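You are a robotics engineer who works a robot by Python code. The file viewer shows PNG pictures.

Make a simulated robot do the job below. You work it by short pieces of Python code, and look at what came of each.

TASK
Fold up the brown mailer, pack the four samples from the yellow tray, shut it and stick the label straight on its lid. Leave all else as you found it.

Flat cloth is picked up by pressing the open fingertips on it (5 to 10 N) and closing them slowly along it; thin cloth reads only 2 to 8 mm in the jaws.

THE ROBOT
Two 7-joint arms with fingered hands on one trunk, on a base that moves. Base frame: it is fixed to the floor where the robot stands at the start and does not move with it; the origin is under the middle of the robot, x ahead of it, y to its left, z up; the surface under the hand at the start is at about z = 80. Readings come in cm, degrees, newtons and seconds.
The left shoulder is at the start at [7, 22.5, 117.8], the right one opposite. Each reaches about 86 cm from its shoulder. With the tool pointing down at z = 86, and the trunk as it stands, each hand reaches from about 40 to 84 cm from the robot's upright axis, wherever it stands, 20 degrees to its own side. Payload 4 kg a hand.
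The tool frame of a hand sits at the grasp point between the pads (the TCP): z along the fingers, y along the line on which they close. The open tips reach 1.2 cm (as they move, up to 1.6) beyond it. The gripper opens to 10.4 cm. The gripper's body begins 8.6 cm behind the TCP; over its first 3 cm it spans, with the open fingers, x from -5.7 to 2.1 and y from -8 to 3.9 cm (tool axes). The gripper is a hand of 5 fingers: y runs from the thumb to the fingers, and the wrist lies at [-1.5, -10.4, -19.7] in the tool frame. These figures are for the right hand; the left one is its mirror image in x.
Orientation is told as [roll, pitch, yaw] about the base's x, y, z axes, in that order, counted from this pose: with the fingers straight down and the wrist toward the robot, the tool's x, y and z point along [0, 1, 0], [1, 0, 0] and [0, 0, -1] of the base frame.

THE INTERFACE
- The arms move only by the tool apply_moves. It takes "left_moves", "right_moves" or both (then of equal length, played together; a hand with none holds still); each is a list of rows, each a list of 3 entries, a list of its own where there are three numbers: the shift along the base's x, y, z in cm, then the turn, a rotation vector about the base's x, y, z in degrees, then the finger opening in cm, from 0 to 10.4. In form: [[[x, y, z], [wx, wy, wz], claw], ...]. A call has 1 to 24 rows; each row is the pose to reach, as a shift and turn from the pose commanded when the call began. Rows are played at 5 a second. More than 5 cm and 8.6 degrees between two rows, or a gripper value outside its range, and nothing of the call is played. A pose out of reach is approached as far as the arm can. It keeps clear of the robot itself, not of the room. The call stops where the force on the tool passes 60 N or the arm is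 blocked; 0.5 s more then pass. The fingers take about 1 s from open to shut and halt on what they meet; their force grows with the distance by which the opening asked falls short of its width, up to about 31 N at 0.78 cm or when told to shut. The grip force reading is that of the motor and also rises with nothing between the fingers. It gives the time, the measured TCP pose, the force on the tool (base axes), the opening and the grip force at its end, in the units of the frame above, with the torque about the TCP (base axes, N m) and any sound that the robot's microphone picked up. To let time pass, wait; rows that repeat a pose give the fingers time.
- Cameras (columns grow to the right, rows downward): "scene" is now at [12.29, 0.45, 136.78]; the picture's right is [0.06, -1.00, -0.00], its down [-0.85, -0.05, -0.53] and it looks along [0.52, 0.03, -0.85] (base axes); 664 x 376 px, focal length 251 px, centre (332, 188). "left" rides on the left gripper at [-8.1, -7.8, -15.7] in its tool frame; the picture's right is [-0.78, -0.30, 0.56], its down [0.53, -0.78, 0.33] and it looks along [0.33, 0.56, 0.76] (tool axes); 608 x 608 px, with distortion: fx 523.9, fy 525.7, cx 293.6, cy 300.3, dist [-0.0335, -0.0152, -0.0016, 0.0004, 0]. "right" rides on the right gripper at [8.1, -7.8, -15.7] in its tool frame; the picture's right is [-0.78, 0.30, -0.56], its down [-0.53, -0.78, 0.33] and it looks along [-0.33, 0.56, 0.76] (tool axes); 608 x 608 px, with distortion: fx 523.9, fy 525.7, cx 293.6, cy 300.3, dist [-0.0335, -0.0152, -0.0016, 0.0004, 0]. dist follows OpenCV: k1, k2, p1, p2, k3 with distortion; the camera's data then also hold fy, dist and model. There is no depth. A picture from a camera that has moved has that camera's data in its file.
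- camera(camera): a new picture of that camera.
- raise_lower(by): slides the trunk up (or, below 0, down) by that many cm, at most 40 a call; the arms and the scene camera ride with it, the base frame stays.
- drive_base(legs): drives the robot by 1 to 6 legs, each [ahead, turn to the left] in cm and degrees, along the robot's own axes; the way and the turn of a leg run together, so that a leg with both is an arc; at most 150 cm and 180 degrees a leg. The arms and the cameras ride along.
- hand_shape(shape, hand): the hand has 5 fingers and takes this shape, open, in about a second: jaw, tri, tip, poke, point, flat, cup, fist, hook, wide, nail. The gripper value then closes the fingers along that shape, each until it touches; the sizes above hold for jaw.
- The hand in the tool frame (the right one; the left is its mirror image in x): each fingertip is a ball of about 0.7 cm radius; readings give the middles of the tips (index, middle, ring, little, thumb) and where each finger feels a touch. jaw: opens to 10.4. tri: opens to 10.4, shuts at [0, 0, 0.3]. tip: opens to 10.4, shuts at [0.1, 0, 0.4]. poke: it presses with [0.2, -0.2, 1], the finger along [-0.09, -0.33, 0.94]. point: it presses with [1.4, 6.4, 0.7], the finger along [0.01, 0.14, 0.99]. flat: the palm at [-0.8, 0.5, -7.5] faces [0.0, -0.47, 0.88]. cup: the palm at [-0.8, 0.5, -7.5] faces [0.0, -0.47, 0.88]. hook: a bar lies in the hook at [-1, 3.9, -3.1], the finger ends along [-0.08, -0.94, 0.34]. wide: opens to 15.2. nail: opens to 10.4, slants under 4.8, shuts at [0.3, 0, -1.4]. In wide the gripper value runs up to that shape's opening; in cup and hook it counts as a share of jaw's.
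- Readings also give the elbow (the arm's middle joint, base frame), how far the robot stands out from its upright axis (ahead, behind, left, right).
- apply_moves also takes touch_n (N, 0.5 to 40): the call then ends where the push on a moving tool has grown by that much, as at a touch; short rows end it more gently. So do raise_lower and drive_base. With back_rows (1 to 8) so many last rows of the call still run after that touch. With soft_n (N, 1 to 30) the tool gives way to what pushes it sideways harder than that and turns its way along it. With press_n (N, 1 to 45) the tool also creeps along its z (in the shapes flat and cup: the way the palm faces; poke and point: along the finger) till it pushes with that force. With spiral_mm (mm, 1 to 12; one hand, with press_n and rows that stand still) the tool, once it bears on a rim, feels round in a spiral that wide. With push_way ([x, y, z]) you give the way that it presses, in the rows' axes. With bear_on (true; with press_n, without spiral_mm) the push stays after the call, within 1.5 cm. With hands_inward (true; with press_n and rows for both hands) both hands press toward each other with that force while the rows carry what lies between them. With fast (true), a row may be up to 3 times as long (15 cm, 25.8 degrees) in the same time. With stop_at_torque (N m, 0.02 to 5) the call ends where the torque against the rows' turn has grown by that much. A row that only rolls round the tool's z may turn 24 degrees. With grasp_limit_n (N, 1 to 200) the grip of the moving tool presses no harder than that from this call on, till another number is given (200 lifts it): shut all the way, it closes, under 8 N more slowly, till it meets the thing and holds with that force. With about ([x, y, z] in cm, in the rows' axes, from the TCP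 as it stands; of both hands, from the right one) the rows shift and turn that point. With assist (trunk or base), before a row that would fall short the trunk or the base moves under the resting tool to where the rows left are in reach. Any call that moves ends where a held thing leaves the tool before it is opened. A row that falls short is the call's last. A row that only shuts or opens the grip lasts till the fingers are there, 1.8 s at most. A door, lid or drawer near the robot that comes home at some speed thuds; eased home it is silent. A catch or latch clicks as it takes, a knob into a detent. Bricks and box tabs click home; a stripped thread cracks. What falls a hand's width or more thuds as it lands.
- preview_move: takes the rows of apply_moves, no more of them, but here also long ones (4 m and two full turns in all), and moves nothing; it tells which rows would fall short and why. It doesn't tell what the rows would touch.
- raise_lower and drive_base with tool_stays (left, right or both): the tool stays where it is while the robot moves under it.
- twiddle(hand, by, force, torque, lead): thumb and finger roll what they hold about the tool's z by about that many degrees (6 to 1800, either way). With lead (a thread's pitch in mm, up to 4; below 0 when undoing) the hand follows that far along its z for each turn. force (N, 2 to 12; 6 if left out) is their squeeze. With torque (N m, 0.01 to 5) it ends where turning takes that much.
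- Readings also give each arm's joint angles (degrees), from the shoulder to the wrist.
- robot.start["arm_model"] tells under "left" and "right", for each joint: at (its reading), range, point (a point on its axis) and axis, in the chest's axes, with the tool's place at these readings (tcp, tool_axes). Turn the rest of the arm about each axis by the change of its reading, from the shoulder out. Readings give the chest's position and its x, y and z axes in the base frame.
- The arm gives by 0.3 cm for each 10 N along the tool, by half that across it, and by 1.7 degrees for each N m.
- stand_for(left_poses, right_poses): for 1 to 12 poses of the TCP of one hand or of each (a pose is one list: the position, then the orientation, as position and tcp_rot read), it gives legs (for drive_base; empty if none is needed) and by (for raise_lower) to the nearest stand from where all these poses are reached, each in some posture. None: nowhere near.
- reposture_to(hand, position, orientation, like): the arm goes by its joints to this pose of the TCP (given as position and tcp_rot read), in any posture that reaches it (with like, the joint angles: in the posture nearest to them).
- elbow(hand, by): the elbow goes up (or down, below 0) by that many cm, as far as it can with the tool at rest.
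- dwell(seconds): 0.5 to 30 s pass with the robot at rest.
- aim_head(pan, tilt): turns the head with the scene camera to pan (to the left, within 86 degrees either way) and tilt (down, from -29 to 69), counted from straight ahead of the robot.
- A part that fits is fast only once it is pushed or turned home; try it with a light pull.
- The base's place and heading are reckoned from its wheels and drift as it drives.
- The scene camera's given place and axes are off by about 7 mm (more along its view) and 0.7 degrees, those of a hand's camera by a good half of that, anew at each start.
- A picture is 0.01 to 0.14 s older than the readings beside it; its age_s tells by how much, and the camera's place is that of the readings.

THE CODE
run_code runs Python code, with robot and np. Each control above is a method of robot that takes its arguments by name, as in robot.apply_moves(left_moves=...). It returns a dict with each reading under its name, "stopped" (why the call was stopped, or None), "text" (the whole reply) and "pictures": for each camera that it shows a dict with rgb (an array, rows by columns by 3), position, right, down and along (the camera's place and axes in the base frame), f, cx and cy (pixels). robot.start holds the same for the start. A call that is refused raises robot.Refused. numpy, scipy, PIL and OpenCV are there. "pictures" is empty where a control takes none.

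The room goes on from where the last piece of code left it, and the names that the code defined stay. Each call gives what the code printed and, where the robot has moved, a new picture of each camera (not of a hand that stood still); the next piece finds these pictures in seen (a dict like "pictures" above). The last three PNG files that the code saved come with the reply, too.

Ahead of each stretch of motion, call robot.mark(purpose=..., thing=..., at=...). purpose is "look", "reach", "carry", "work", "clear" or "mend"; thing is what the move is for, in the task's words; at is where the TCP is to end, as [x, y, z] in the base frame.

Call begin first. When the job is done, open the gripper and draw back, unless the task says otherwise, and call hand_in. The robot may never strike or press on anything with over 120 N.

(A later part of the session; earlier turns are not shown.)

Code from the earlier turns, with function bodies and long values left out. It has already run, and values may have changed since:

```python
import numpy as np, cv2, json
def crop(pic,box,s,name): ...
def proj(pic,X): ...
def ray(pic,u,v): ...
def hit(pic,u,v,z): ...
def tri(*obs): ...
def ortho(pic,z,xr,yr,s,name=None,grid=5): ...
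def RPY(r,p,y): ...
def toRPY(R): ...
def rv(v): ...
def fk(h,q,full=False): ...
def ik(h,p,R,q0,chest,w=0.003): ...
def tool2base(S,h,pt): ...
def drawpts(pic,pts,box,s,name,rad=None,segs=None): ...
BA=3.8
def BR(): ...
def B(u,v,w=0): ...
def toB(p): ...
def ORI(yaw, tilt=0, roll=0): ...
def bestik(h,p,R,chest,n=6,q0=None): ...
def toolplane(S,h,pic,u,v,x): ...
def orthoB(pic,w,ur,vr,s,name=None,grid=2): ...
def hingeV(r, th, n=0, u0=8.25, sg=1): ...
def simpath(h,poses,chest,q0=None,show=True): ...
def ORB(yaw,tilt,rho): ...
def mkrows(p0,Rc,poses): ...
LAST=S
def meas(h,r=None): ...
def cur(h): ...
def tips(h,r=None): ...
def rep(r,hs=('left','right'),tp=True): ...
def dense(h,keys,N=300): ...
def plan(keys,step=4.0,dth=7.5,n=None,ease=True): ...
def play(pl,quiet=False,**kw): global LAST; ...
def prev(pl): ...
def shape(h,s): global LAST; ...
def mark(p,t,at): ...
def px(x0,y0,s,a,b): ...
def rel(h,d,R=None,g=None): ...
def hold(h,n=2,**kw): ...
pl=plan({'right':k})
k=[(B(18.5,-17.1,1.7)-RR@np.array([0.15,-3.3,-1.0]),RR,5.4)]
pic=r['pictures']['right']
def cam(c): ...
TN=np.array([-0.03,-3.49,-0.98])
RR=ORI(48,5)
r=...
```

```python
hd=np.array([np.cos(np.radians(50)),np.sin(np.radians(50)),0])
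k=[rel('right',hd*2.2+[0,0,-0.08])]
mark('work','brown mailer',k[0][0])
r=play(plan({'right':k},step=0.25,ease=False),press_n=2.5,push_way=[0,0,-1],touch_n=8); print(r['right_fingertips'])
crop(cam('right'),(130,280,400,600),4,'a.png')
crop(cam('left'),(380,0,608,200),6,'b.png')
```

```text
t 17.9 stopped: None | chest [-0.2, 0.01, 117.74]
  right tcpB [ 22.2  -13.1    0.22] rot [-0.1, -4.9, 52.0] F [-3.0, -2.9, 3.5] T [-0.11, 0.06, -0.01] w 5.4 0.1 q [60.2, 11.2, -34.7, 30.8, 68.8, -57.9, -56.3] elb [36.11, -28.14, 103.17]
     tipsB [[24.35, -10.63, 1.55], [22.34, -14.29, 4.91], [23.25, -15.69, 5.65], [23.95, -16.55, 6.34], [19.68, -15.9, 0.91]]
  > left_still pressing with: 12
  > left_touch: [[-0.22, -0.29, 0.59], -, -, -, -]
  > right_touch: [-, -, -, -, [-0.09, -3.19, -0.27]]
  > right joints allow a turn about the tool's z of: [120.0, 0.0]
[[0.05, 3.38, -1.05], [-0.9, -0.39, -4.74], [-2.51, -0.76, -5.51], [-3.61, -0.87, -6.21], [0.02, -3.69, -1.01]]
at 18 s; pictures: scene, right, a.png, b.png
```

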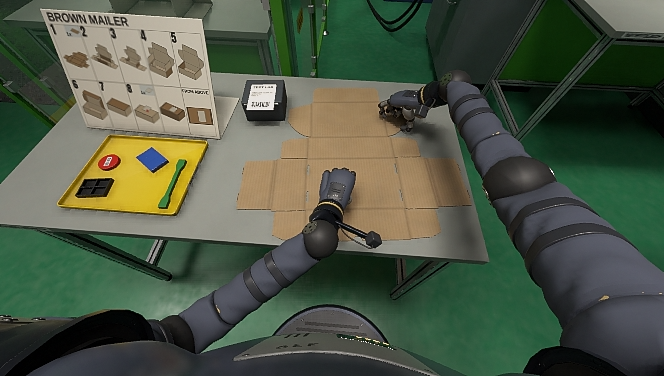

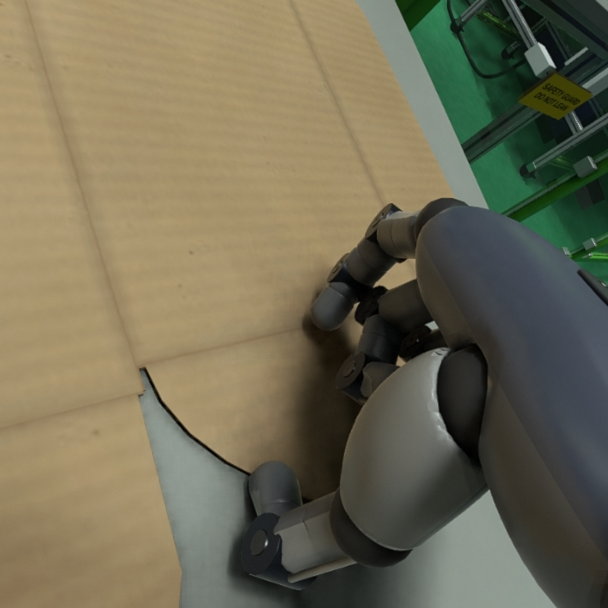

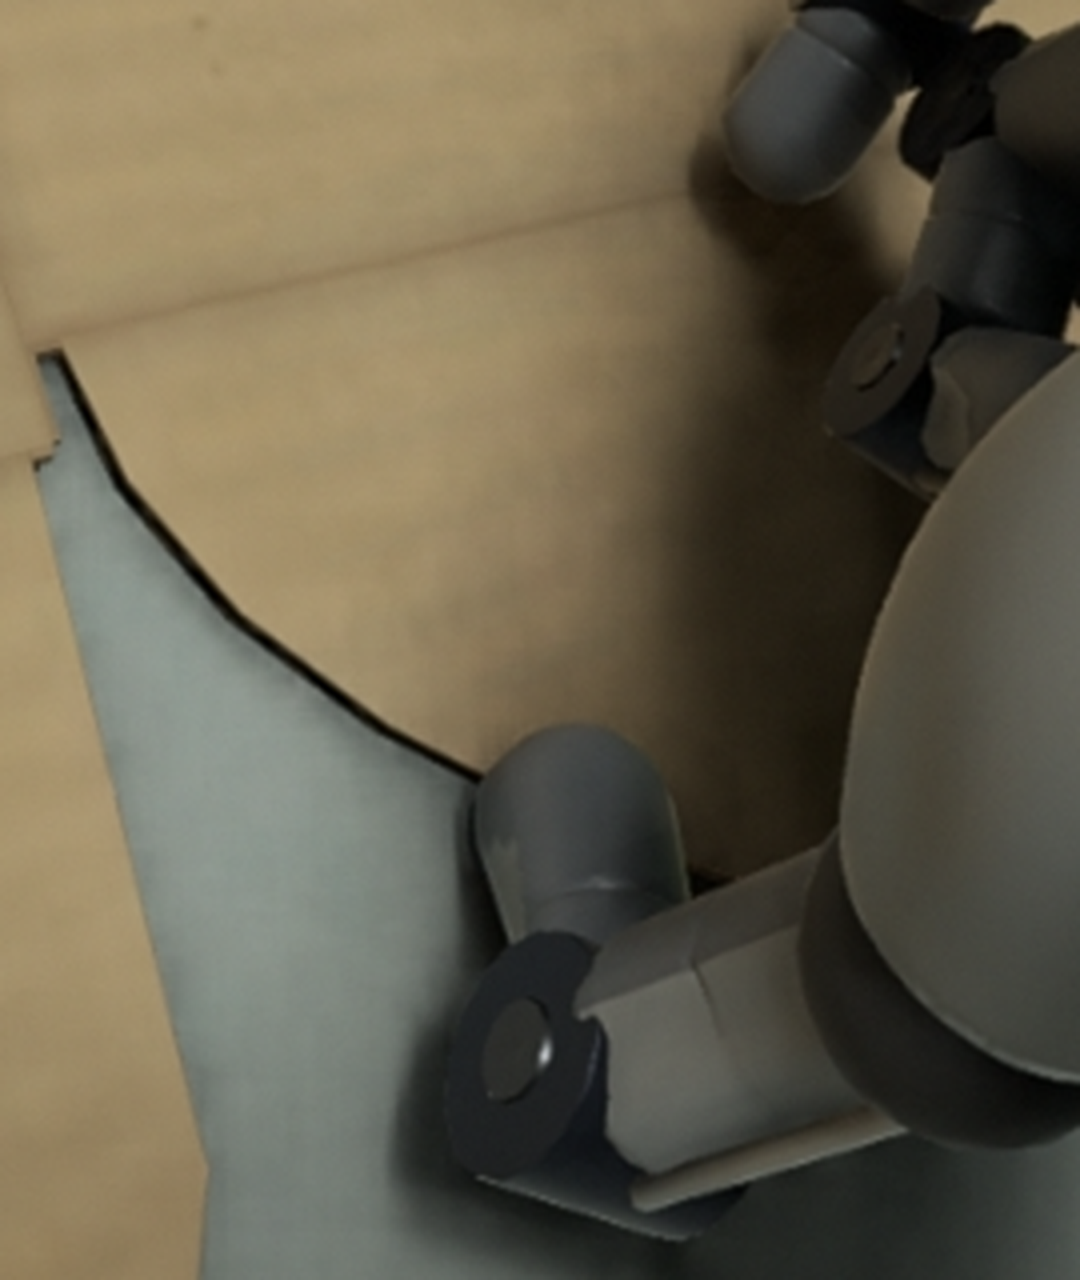

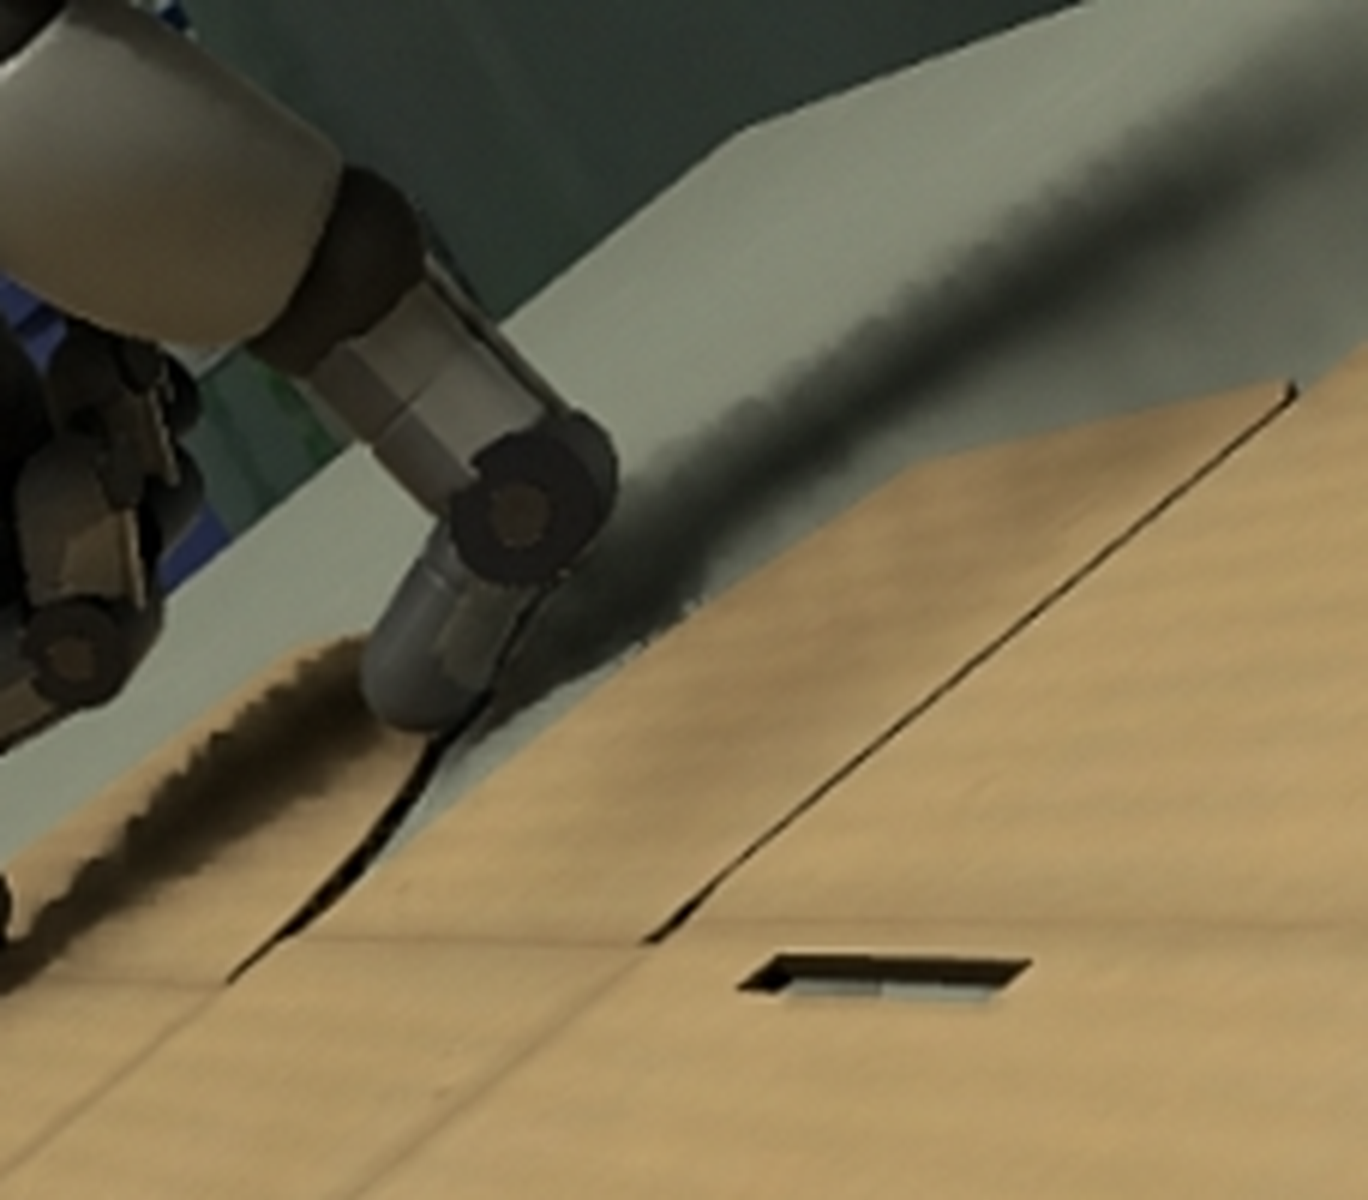

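```python
k=[rel('right',hd*0.15+[0,0,0.6]),rel('right',hd*0.6+[0,0,1.6])]
mark('work','brown mailer',k[-1][0])
r=play(plan({'right':k},step=0.3,ease=False)); print(r['right_fingertips'])
crop(cam('right'),(130,280,400,600),4,'a.png')
crop(cam('left'),(380,0,608,200),6,'b.png')
```

```text
t 19.6 stopped: None | chest [-0.07, 0.05, 117.72]
  right tcpB [ 22.65 -12.44   1.73] rot [-0.3, -5.1, 52.0] F [-0.2, -0.1, 0.0] T [0.02, -0.01, 0.01] w 5.38 0.0 q [60.9, 11.3, -34.9, 32.7, 68.2, -59.0, -54.1] elb [35.98, -28.01, 103.15]
     tipsB [[24.8, -9.97, 3.08], [22.77, -13.63, 6.42], [23.67, -15.03, 7.16], [24.38, -15.89, 7.86], [20.27, -15.1, 2.58]]
  > left_still pressing with: 12
  > left_touch: [[-0.23, -0.24, 0.61], -, -, -, -]
  > right joints allow a turn about the tool's z of: [120.0, 0.0]
[[0.05, 3.38, -1.05], [-0.9, -0.39, -4.74], [-2.51, -0.76, -5.51], [-3.61, -0.87, -6.21], [0.0, -3.48, -1.16]]
at 20 s; pictures: scene, right, a.png, b.png
```

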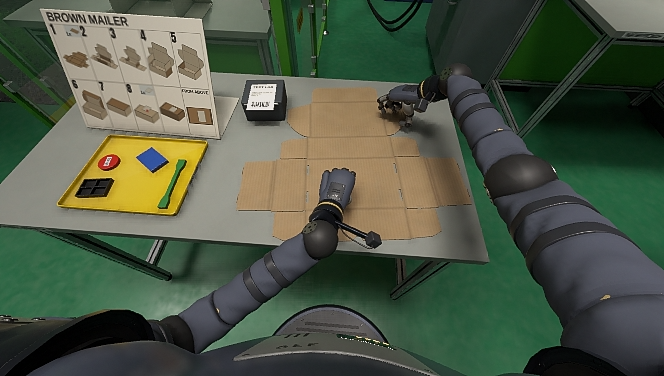

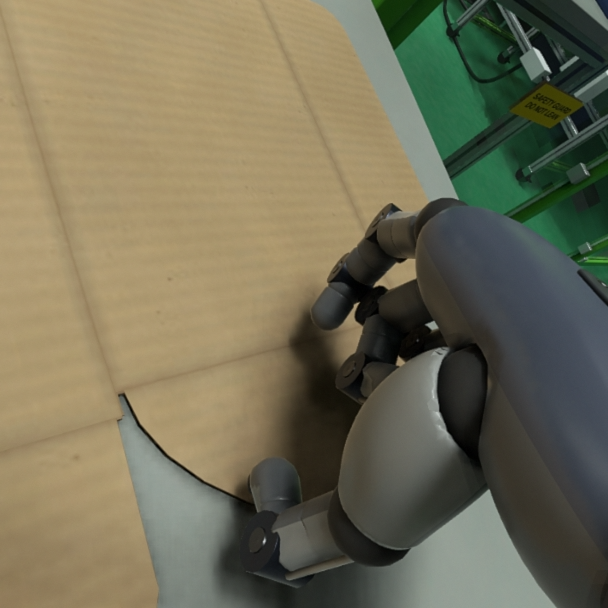

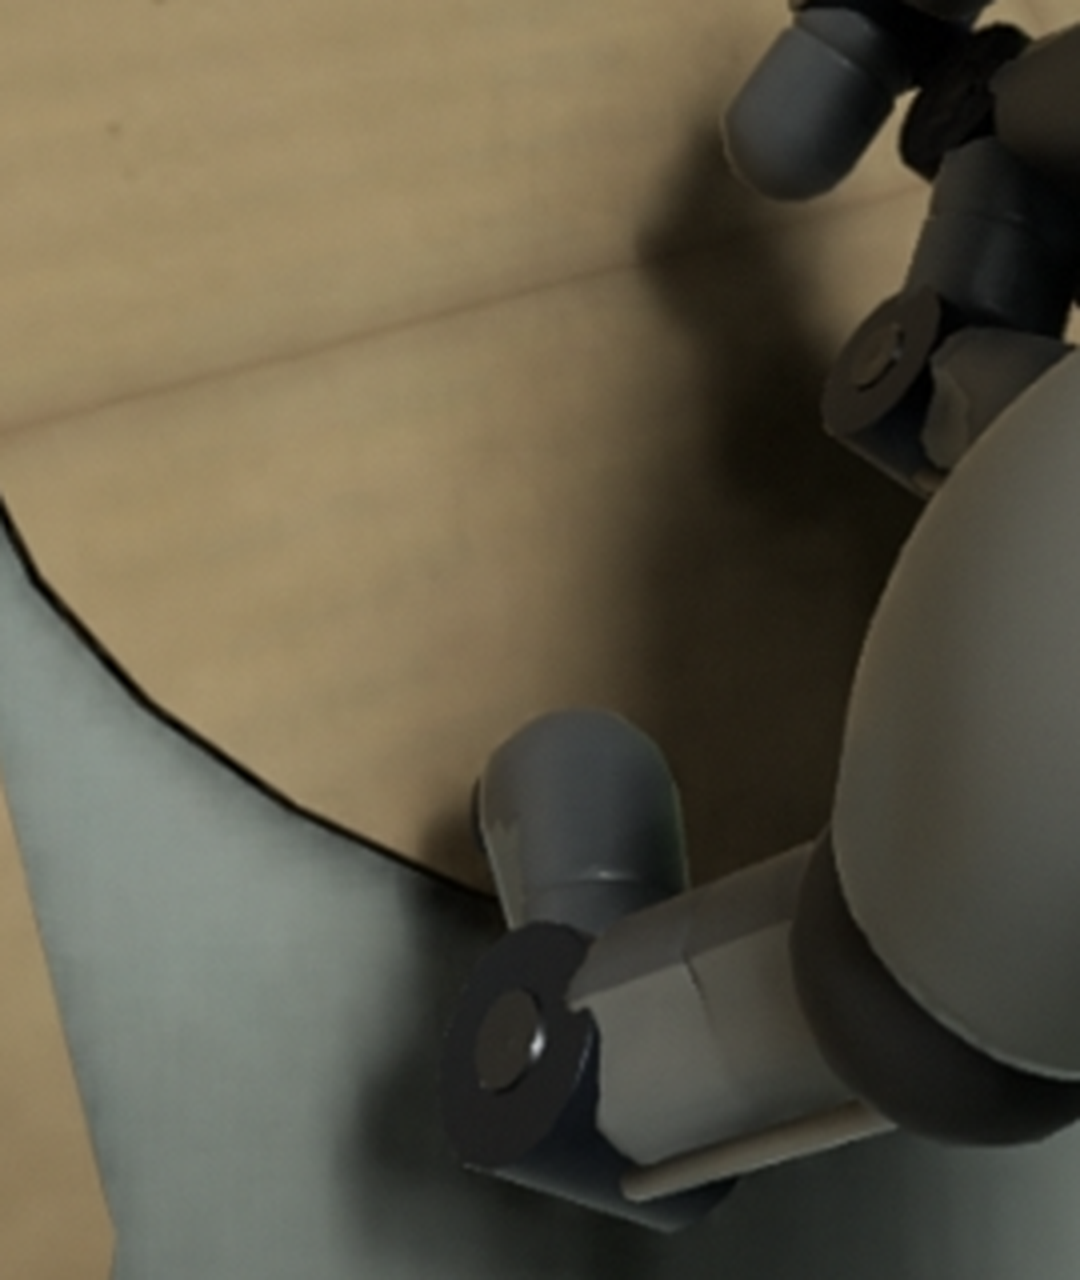

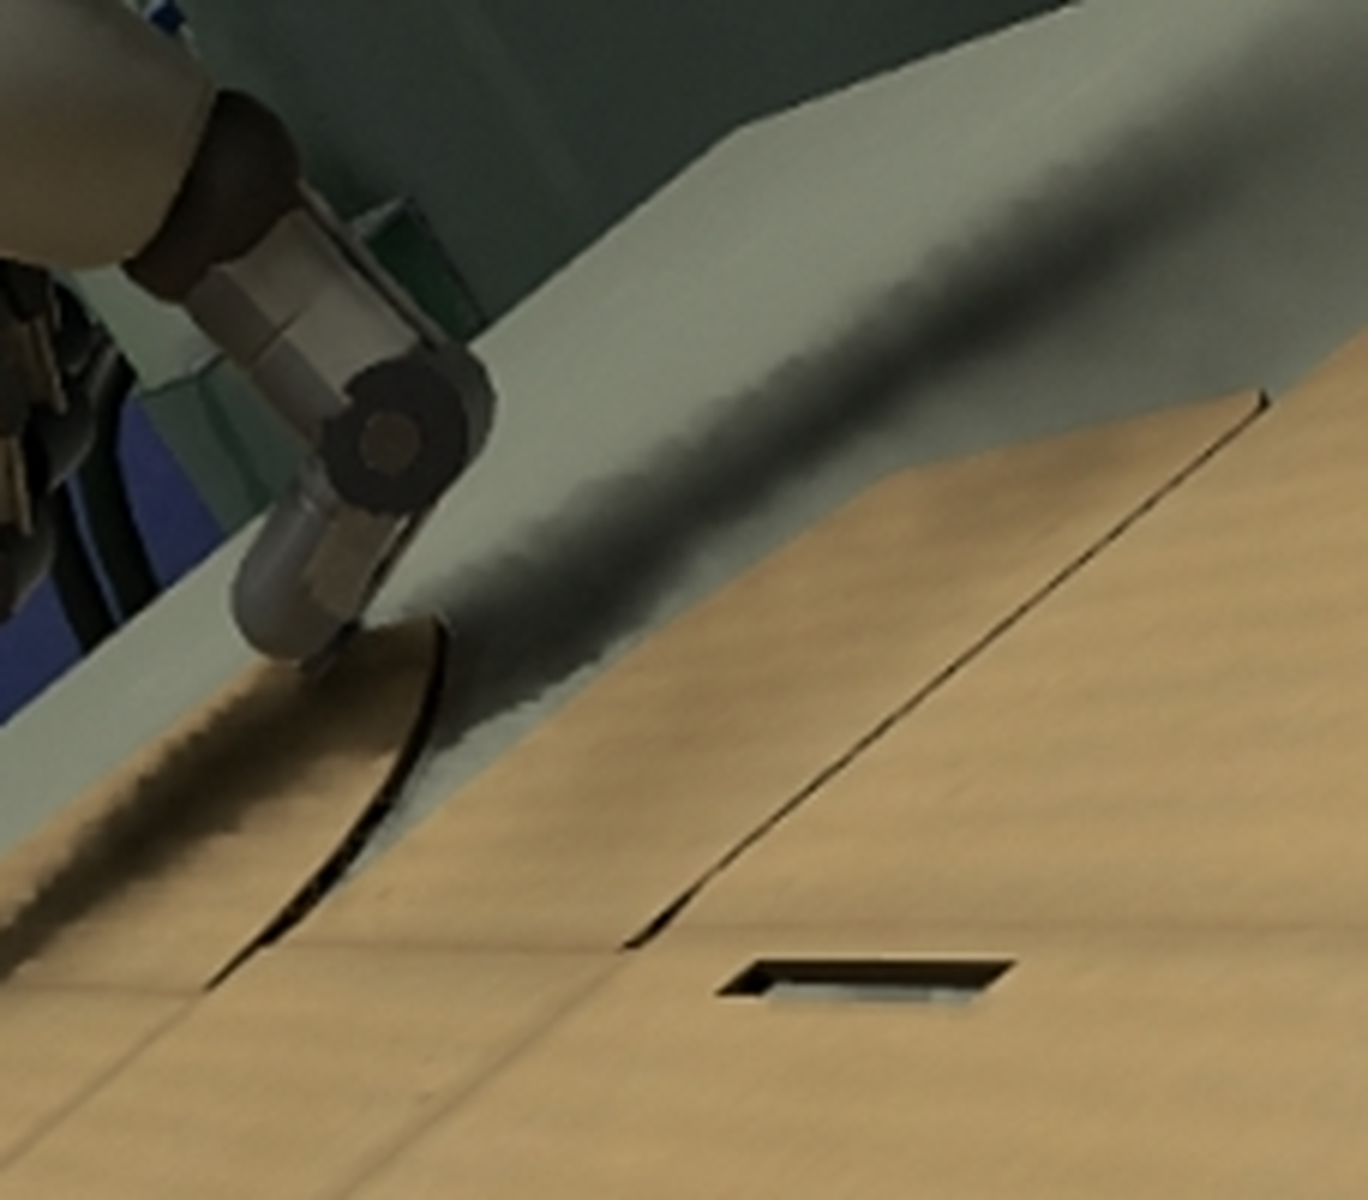

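```python
orthoB(seen['right'],0.24,(10,34),(-22,2),40,'a.png',1);
orthoB(seen['scene'],0.24,(-22,42),(-34,34),14,'b.png');
```

```text
at 20 s; pictures: a.png, b.png
```

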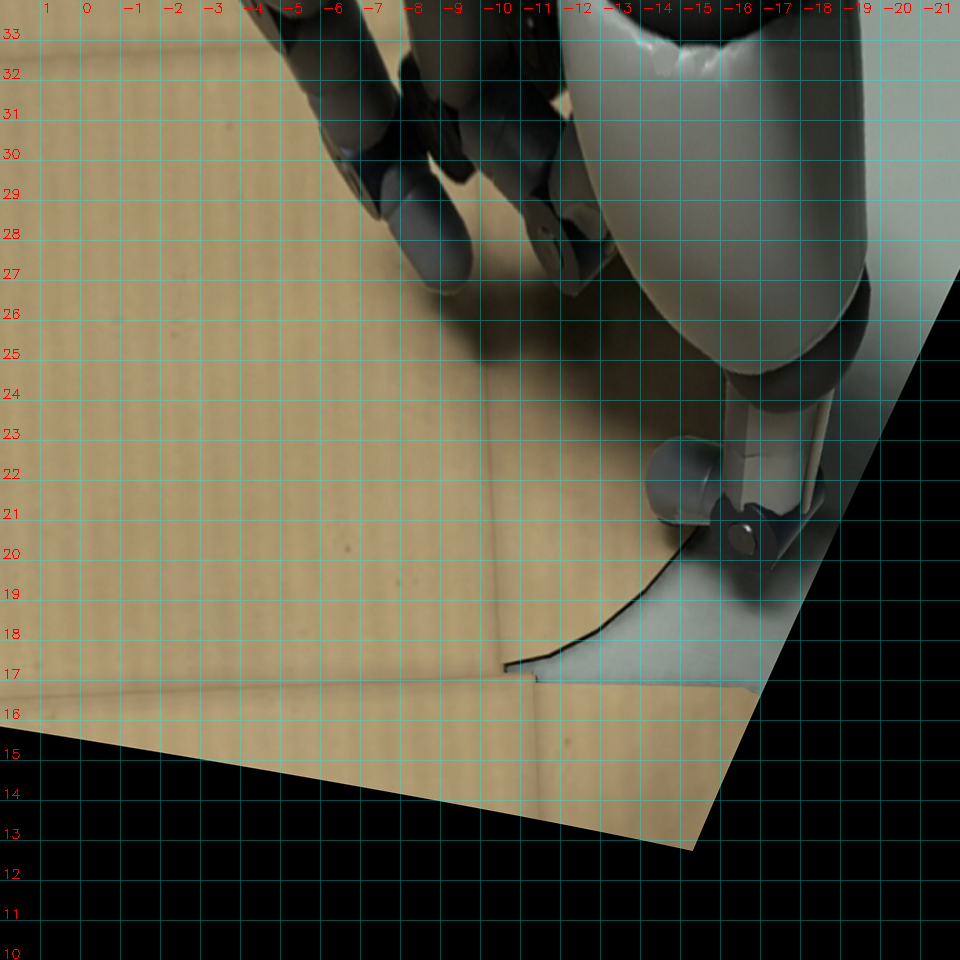

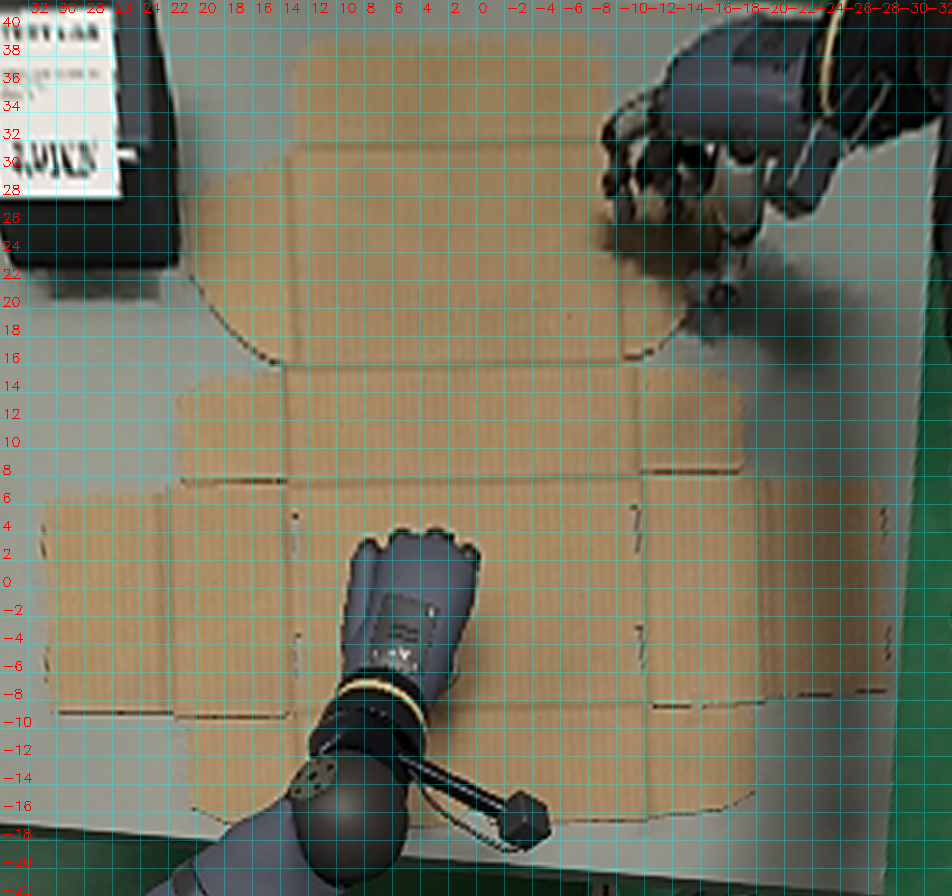

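```python
BC=B(0.15,0.2,0); BA+=2.4
mark('mend','brown mailer',cur('left')[0])
r=hold('left',4,press_n=28,bear_on=True,push_way=[0,0,-1],quiet=True)
TN=np.array([0.03,-3.25,-1.3]); RR=ORI(48,4)
mark('mend','brown mailer',B(18.45,-17.05,0.8)-RR@TN)
r=play(plan({'right':[(B(18.5,-17.0,2.0)-RR@TN,RR,5.0),(B(18.45,-17.05,1.0)-RR@TN,RR,5.0)]},n=4),quiet=True)
r=hold('right',5,press_n=3.5,push_way=[0,0,-1]); print(r['right_fingertips'])
crop(cam('left'),(380,0,608,200),6,'b.png')
```

```text
t 24.3 stopped: None | chest [-0.35, -0.02, 117.8]
  right tcpB [ 20.78 -14.32  -0.38] rot [-0.1, -4.3, 54.1] F [-0.8, 0.6, 2.9] T [-0.06, 0.08, -0.07] w 5.02 0.0 q [60.2, 11.1, -34.1, 29.4, 69.5, -59.3, -59.5] elb [36.23, -27.79, 103.0]
     tipsB [[22.82, -11.95, 1.0], [20.94, -15.47, 4.32], [21.86, -16.87, 5.11], [22.55, -17.72, 5.75], [18.62, -16.8, 0.83]]
  > left_mean force: [-6.15, 3.28, 27.43]
  > left_still pressing with: 28
  > left_touch: [[-0.2, 0.2, 0.73], -, -, -, -]
  > right_mean force: [0.13, 0.04, 1.91]
  > right_touch: [-, -, -, -, [-0.26, -2.75, -0.54]]
  > right joints allow a turn about the tool's z of: [120.0, 0.0]
[[0.07, 3.22, -1.14], [-0.9, -0.39, -4.74], [-2.52, -0.75, -5.56], [-3.61, -0.87, -6.21], [-0.06, -3.19, -1.45]]
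at 24 s; pictures: scene, right, b.png
```

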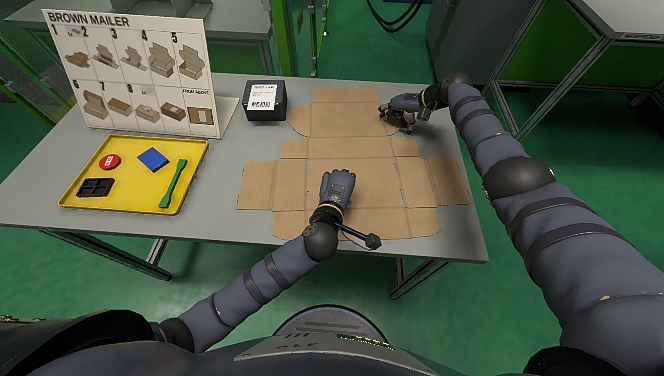

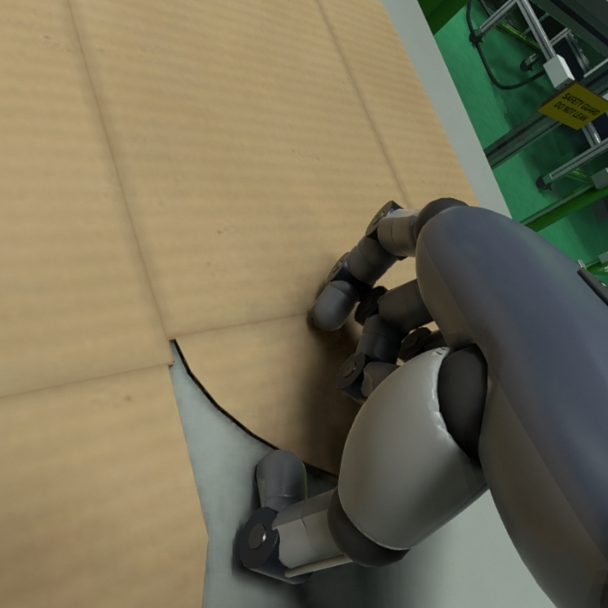

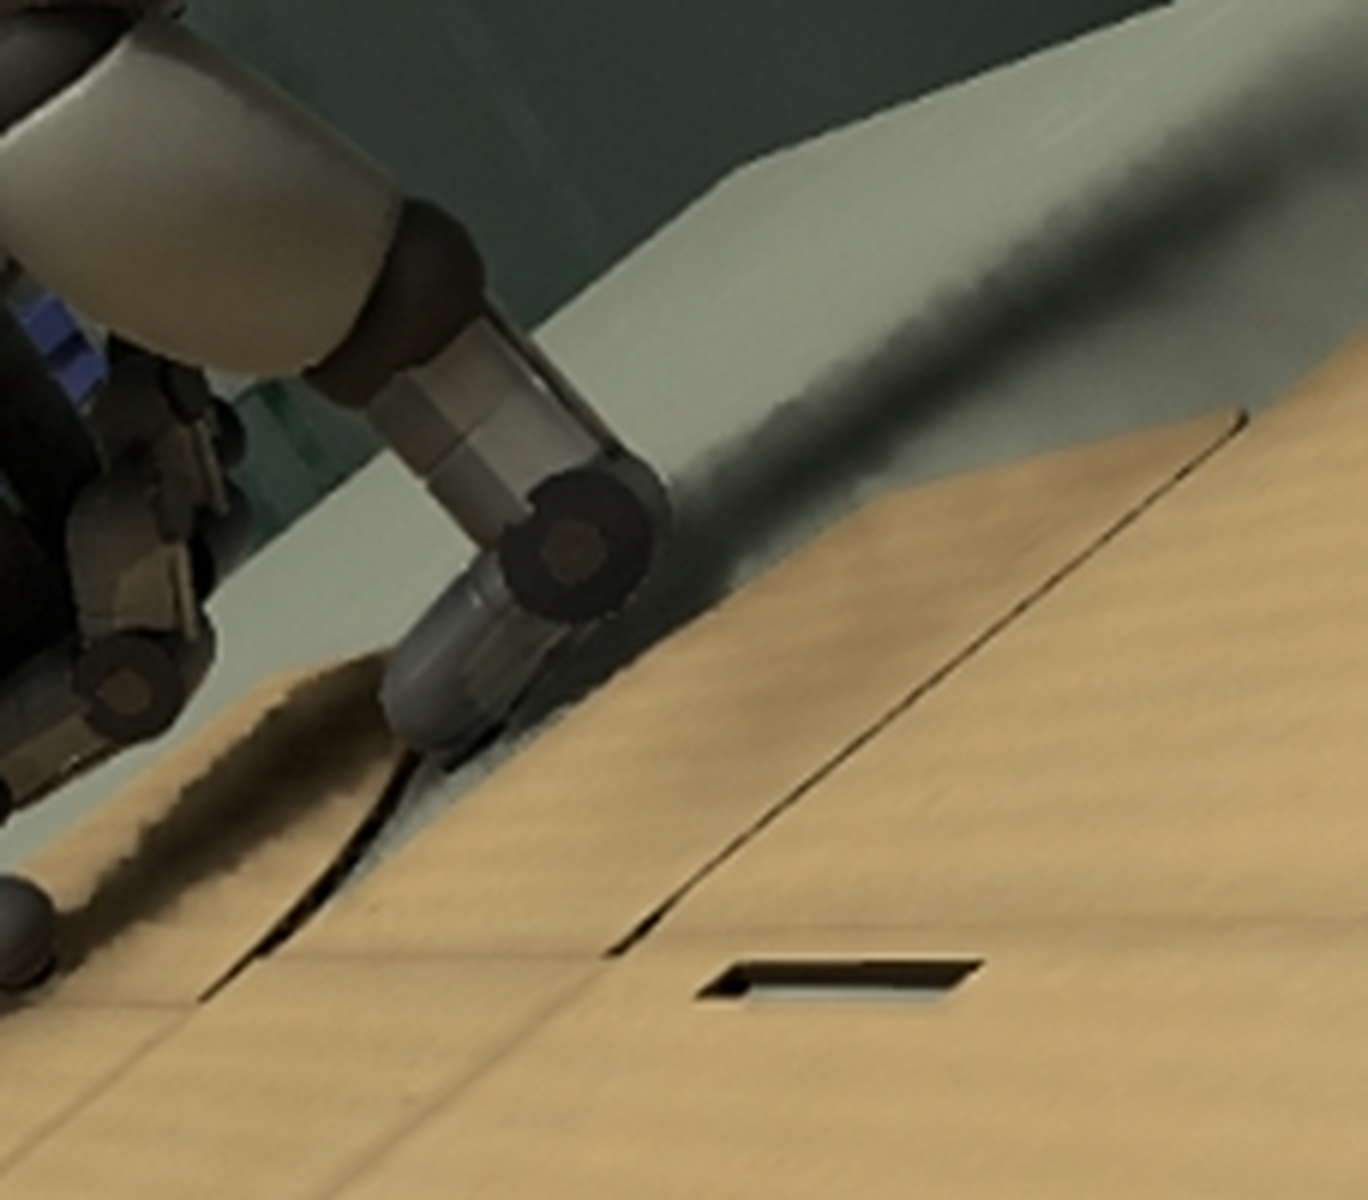

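```python
hd=np.array([np.cos(np.radians(50)),np.sin(np.radians(50)),0])
k=[rel('right',hd*1.5)]
mark('work','brown mailer',k[0][0])
r=play(plan({'right':k},step=0.15,ease=False),touch_n=7); print(r['right_fingertips'])
crop(cam('right'),(180,380,380,600),5,'a.png')
crop(cam('left'),(400,60,540,190),9,'b.png')
```

```text
t 27.0 stopped: stopped in row 10 (right hand): the force on the tool changed by as much as was asked; the commanded pose now lies on the row's line, as far along as the tool got | chest [-0.37, 0.0, 117.76]
  right tcpB [ 21.49 -13.63  -0.17] rot [-0.1, -4.2, 54.1] F [-1.4, -3.6, 3.6] T [-0.07, 0.06, -0.01] w 5.0 0.1 q [63.4, 8.0, -33.5, 21.9, 69.8, -58.1, -62.9] elb [37.02, -26.22, 104.45]
     tipsB [[23.53, -11.27, 1.2], [21.65, -14.78, 4.53], [22.57, -16.17, 5.32], [23.27, -17.03, 5.97], [19.21, -16.14, 0.9]]
  > left_still pressing with: 28
  > left_touch: [[-0.09, 0.34, 0.69], -, -, -, -]
  > right_touch: [-, -, -, -, [-0.02, -2.84, -0.75]]
  > right joints allow a turn about the tool's z of: [110.0, 0.0]
  > stopped in row 10 (right hand): the force on the tool changed by as much as was asked; the commanded pose now lies on the row's line, as far along as the tool got
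[[0.07, 3.22, -1.14], [-0.9, -0.39, -4.74], [-2.52, -0.75, -5.56], [-3.61, -0.87, -6.21], [0.01, -3.3, -1.32]]
at 27 s; pictures: scene, right, a.png, b.png
```

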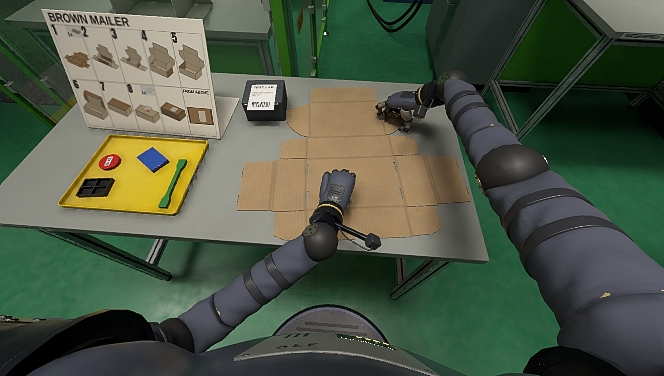

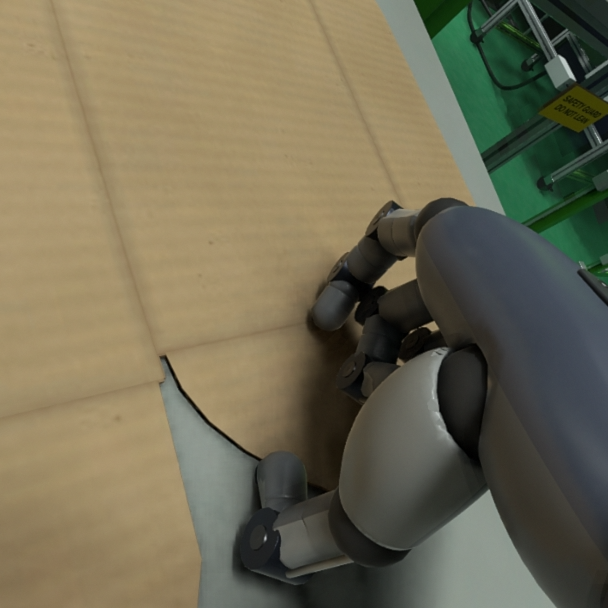

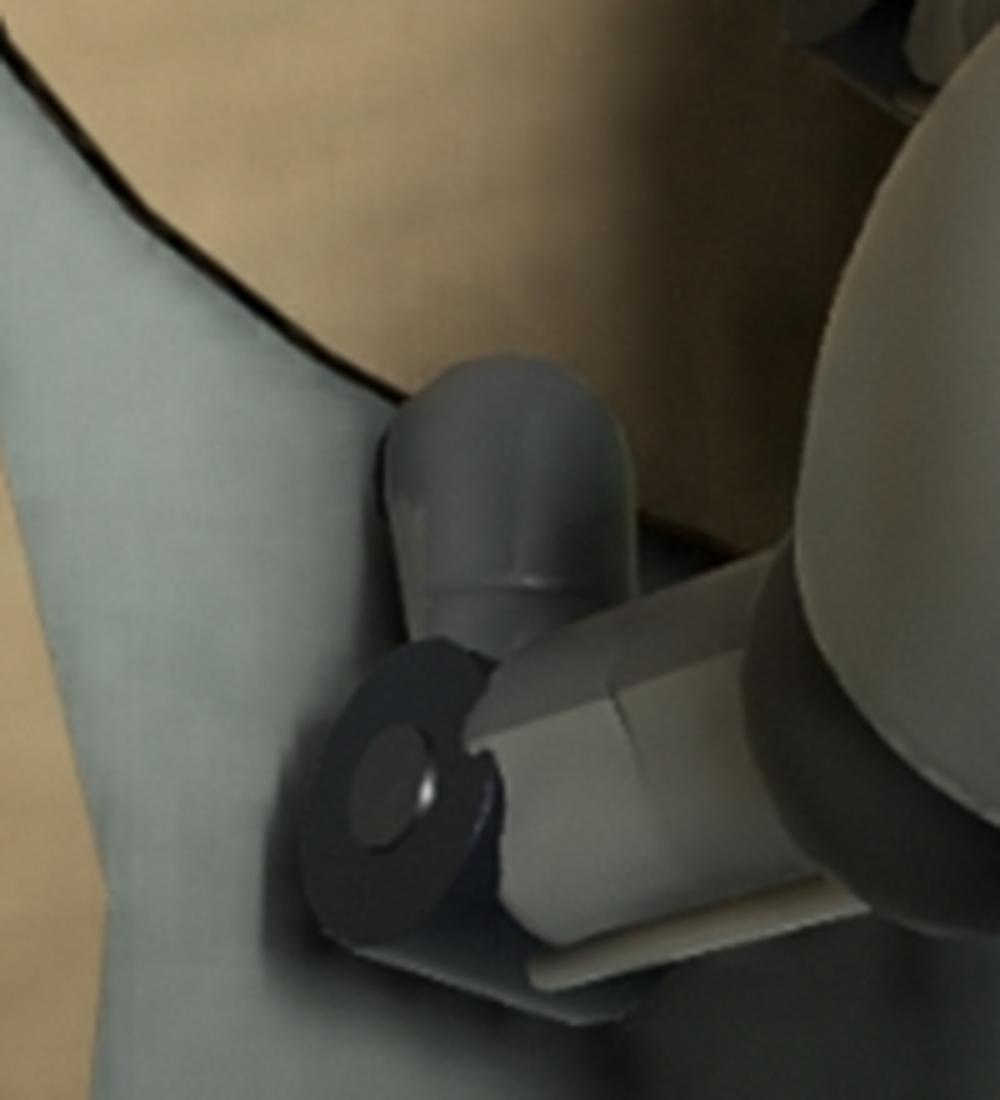

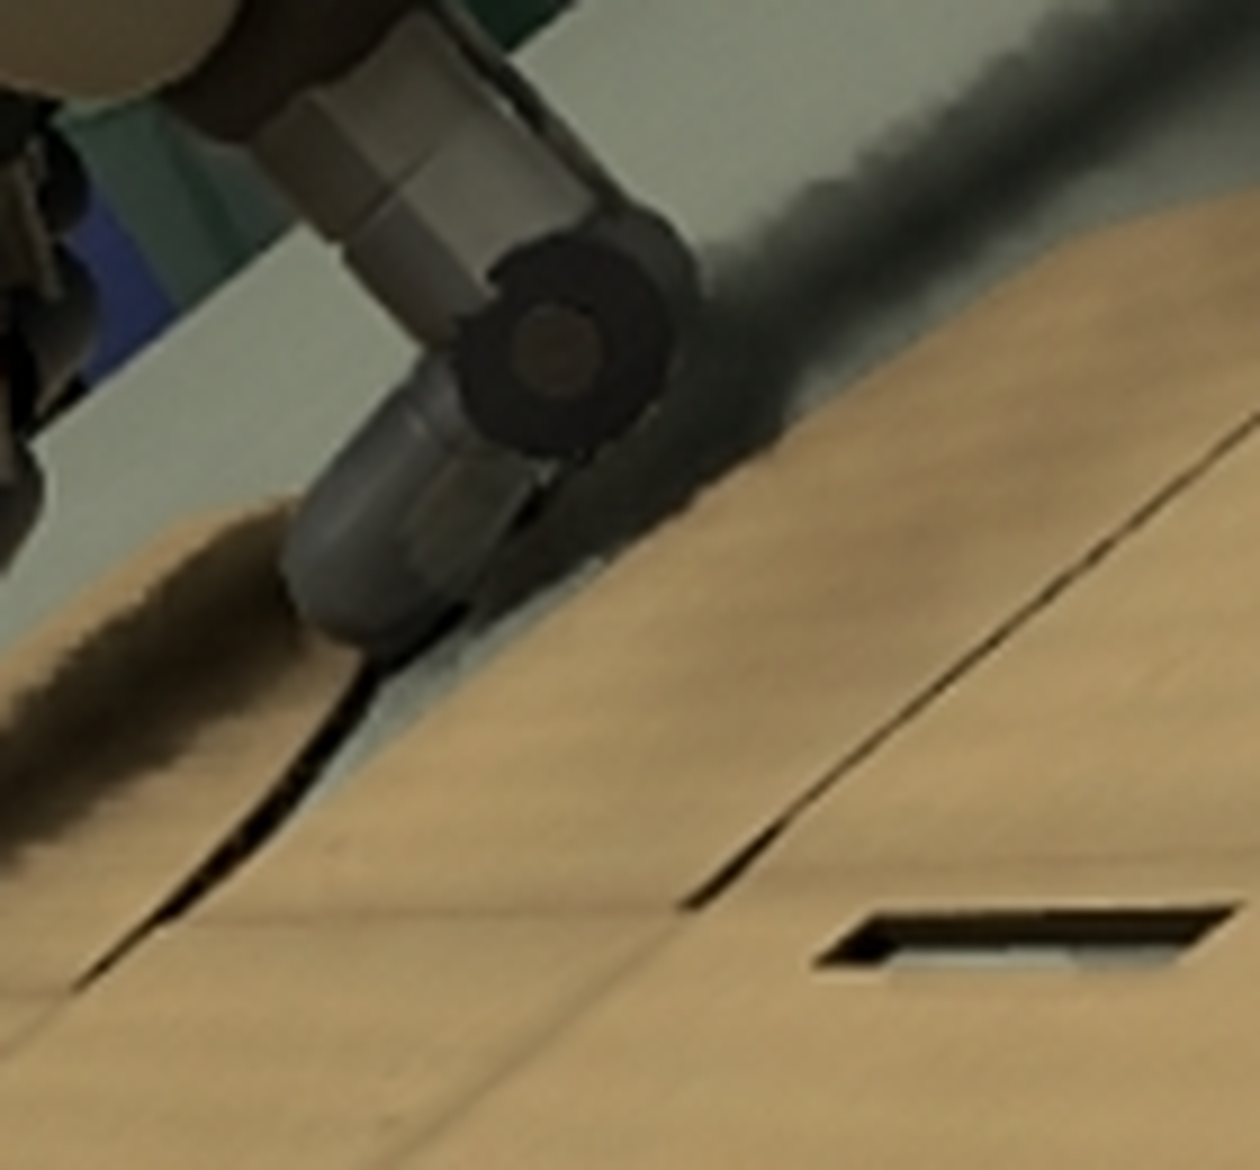

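```python
k=[rel('right',hd*0.25+[0,0,0.9])]
mark('work','brown mailer',k[-1][0])
r=play(plan({'right':k},step=0.18,ease=False)); print(r['right_fingertips'])
crop(cam('right'),(180,380,380,600),5,'a.png')
crop(cam('left'),(400,60,540,190),9,'b.png')
```

```text
t 28.7 stopped: None | chest [-0.27, -0.04, 117.78]
  right tcpB [ 21.68 -13.5    0.3 ] rot [0.0, -4.3, 54.1] F [-0.9, -3.4, -0.9] T [0.02, -0.01, -0.01] w 5.05 0.0 q [63.2, 8.3, -33.7, 23.7, 69.3, -58.6, -61.3] elb [37.05, -26.04, 104.41]
     tipsB [[23.73, -11.14, 1.68], [21.85, -14.66, 5.0], [22.77, -16.06, 5.79], [23.47, -16.91, 6.43], [19.43, -15.92, 1.28]]
  > left_still pressing with: 28
  > left_touch: [[-0.23, 0.27, 0.75], -, -, -, -]
  > right_touch: [-, -, -, -, [-0.26, -2.92, -0.33]]
  > right joints allow a turn about the tool's z of: [110.0, 0.0]
[[0.07, 3.22, -1.14], [-0.9, -0.39, -4.74], [-2.52, -0.75, -5.56], [-3.61, -0.87, -6.21], [0.05, -3.22, -1.22]]
at 29 s; pictures: scene, right, a.png, b.png
```

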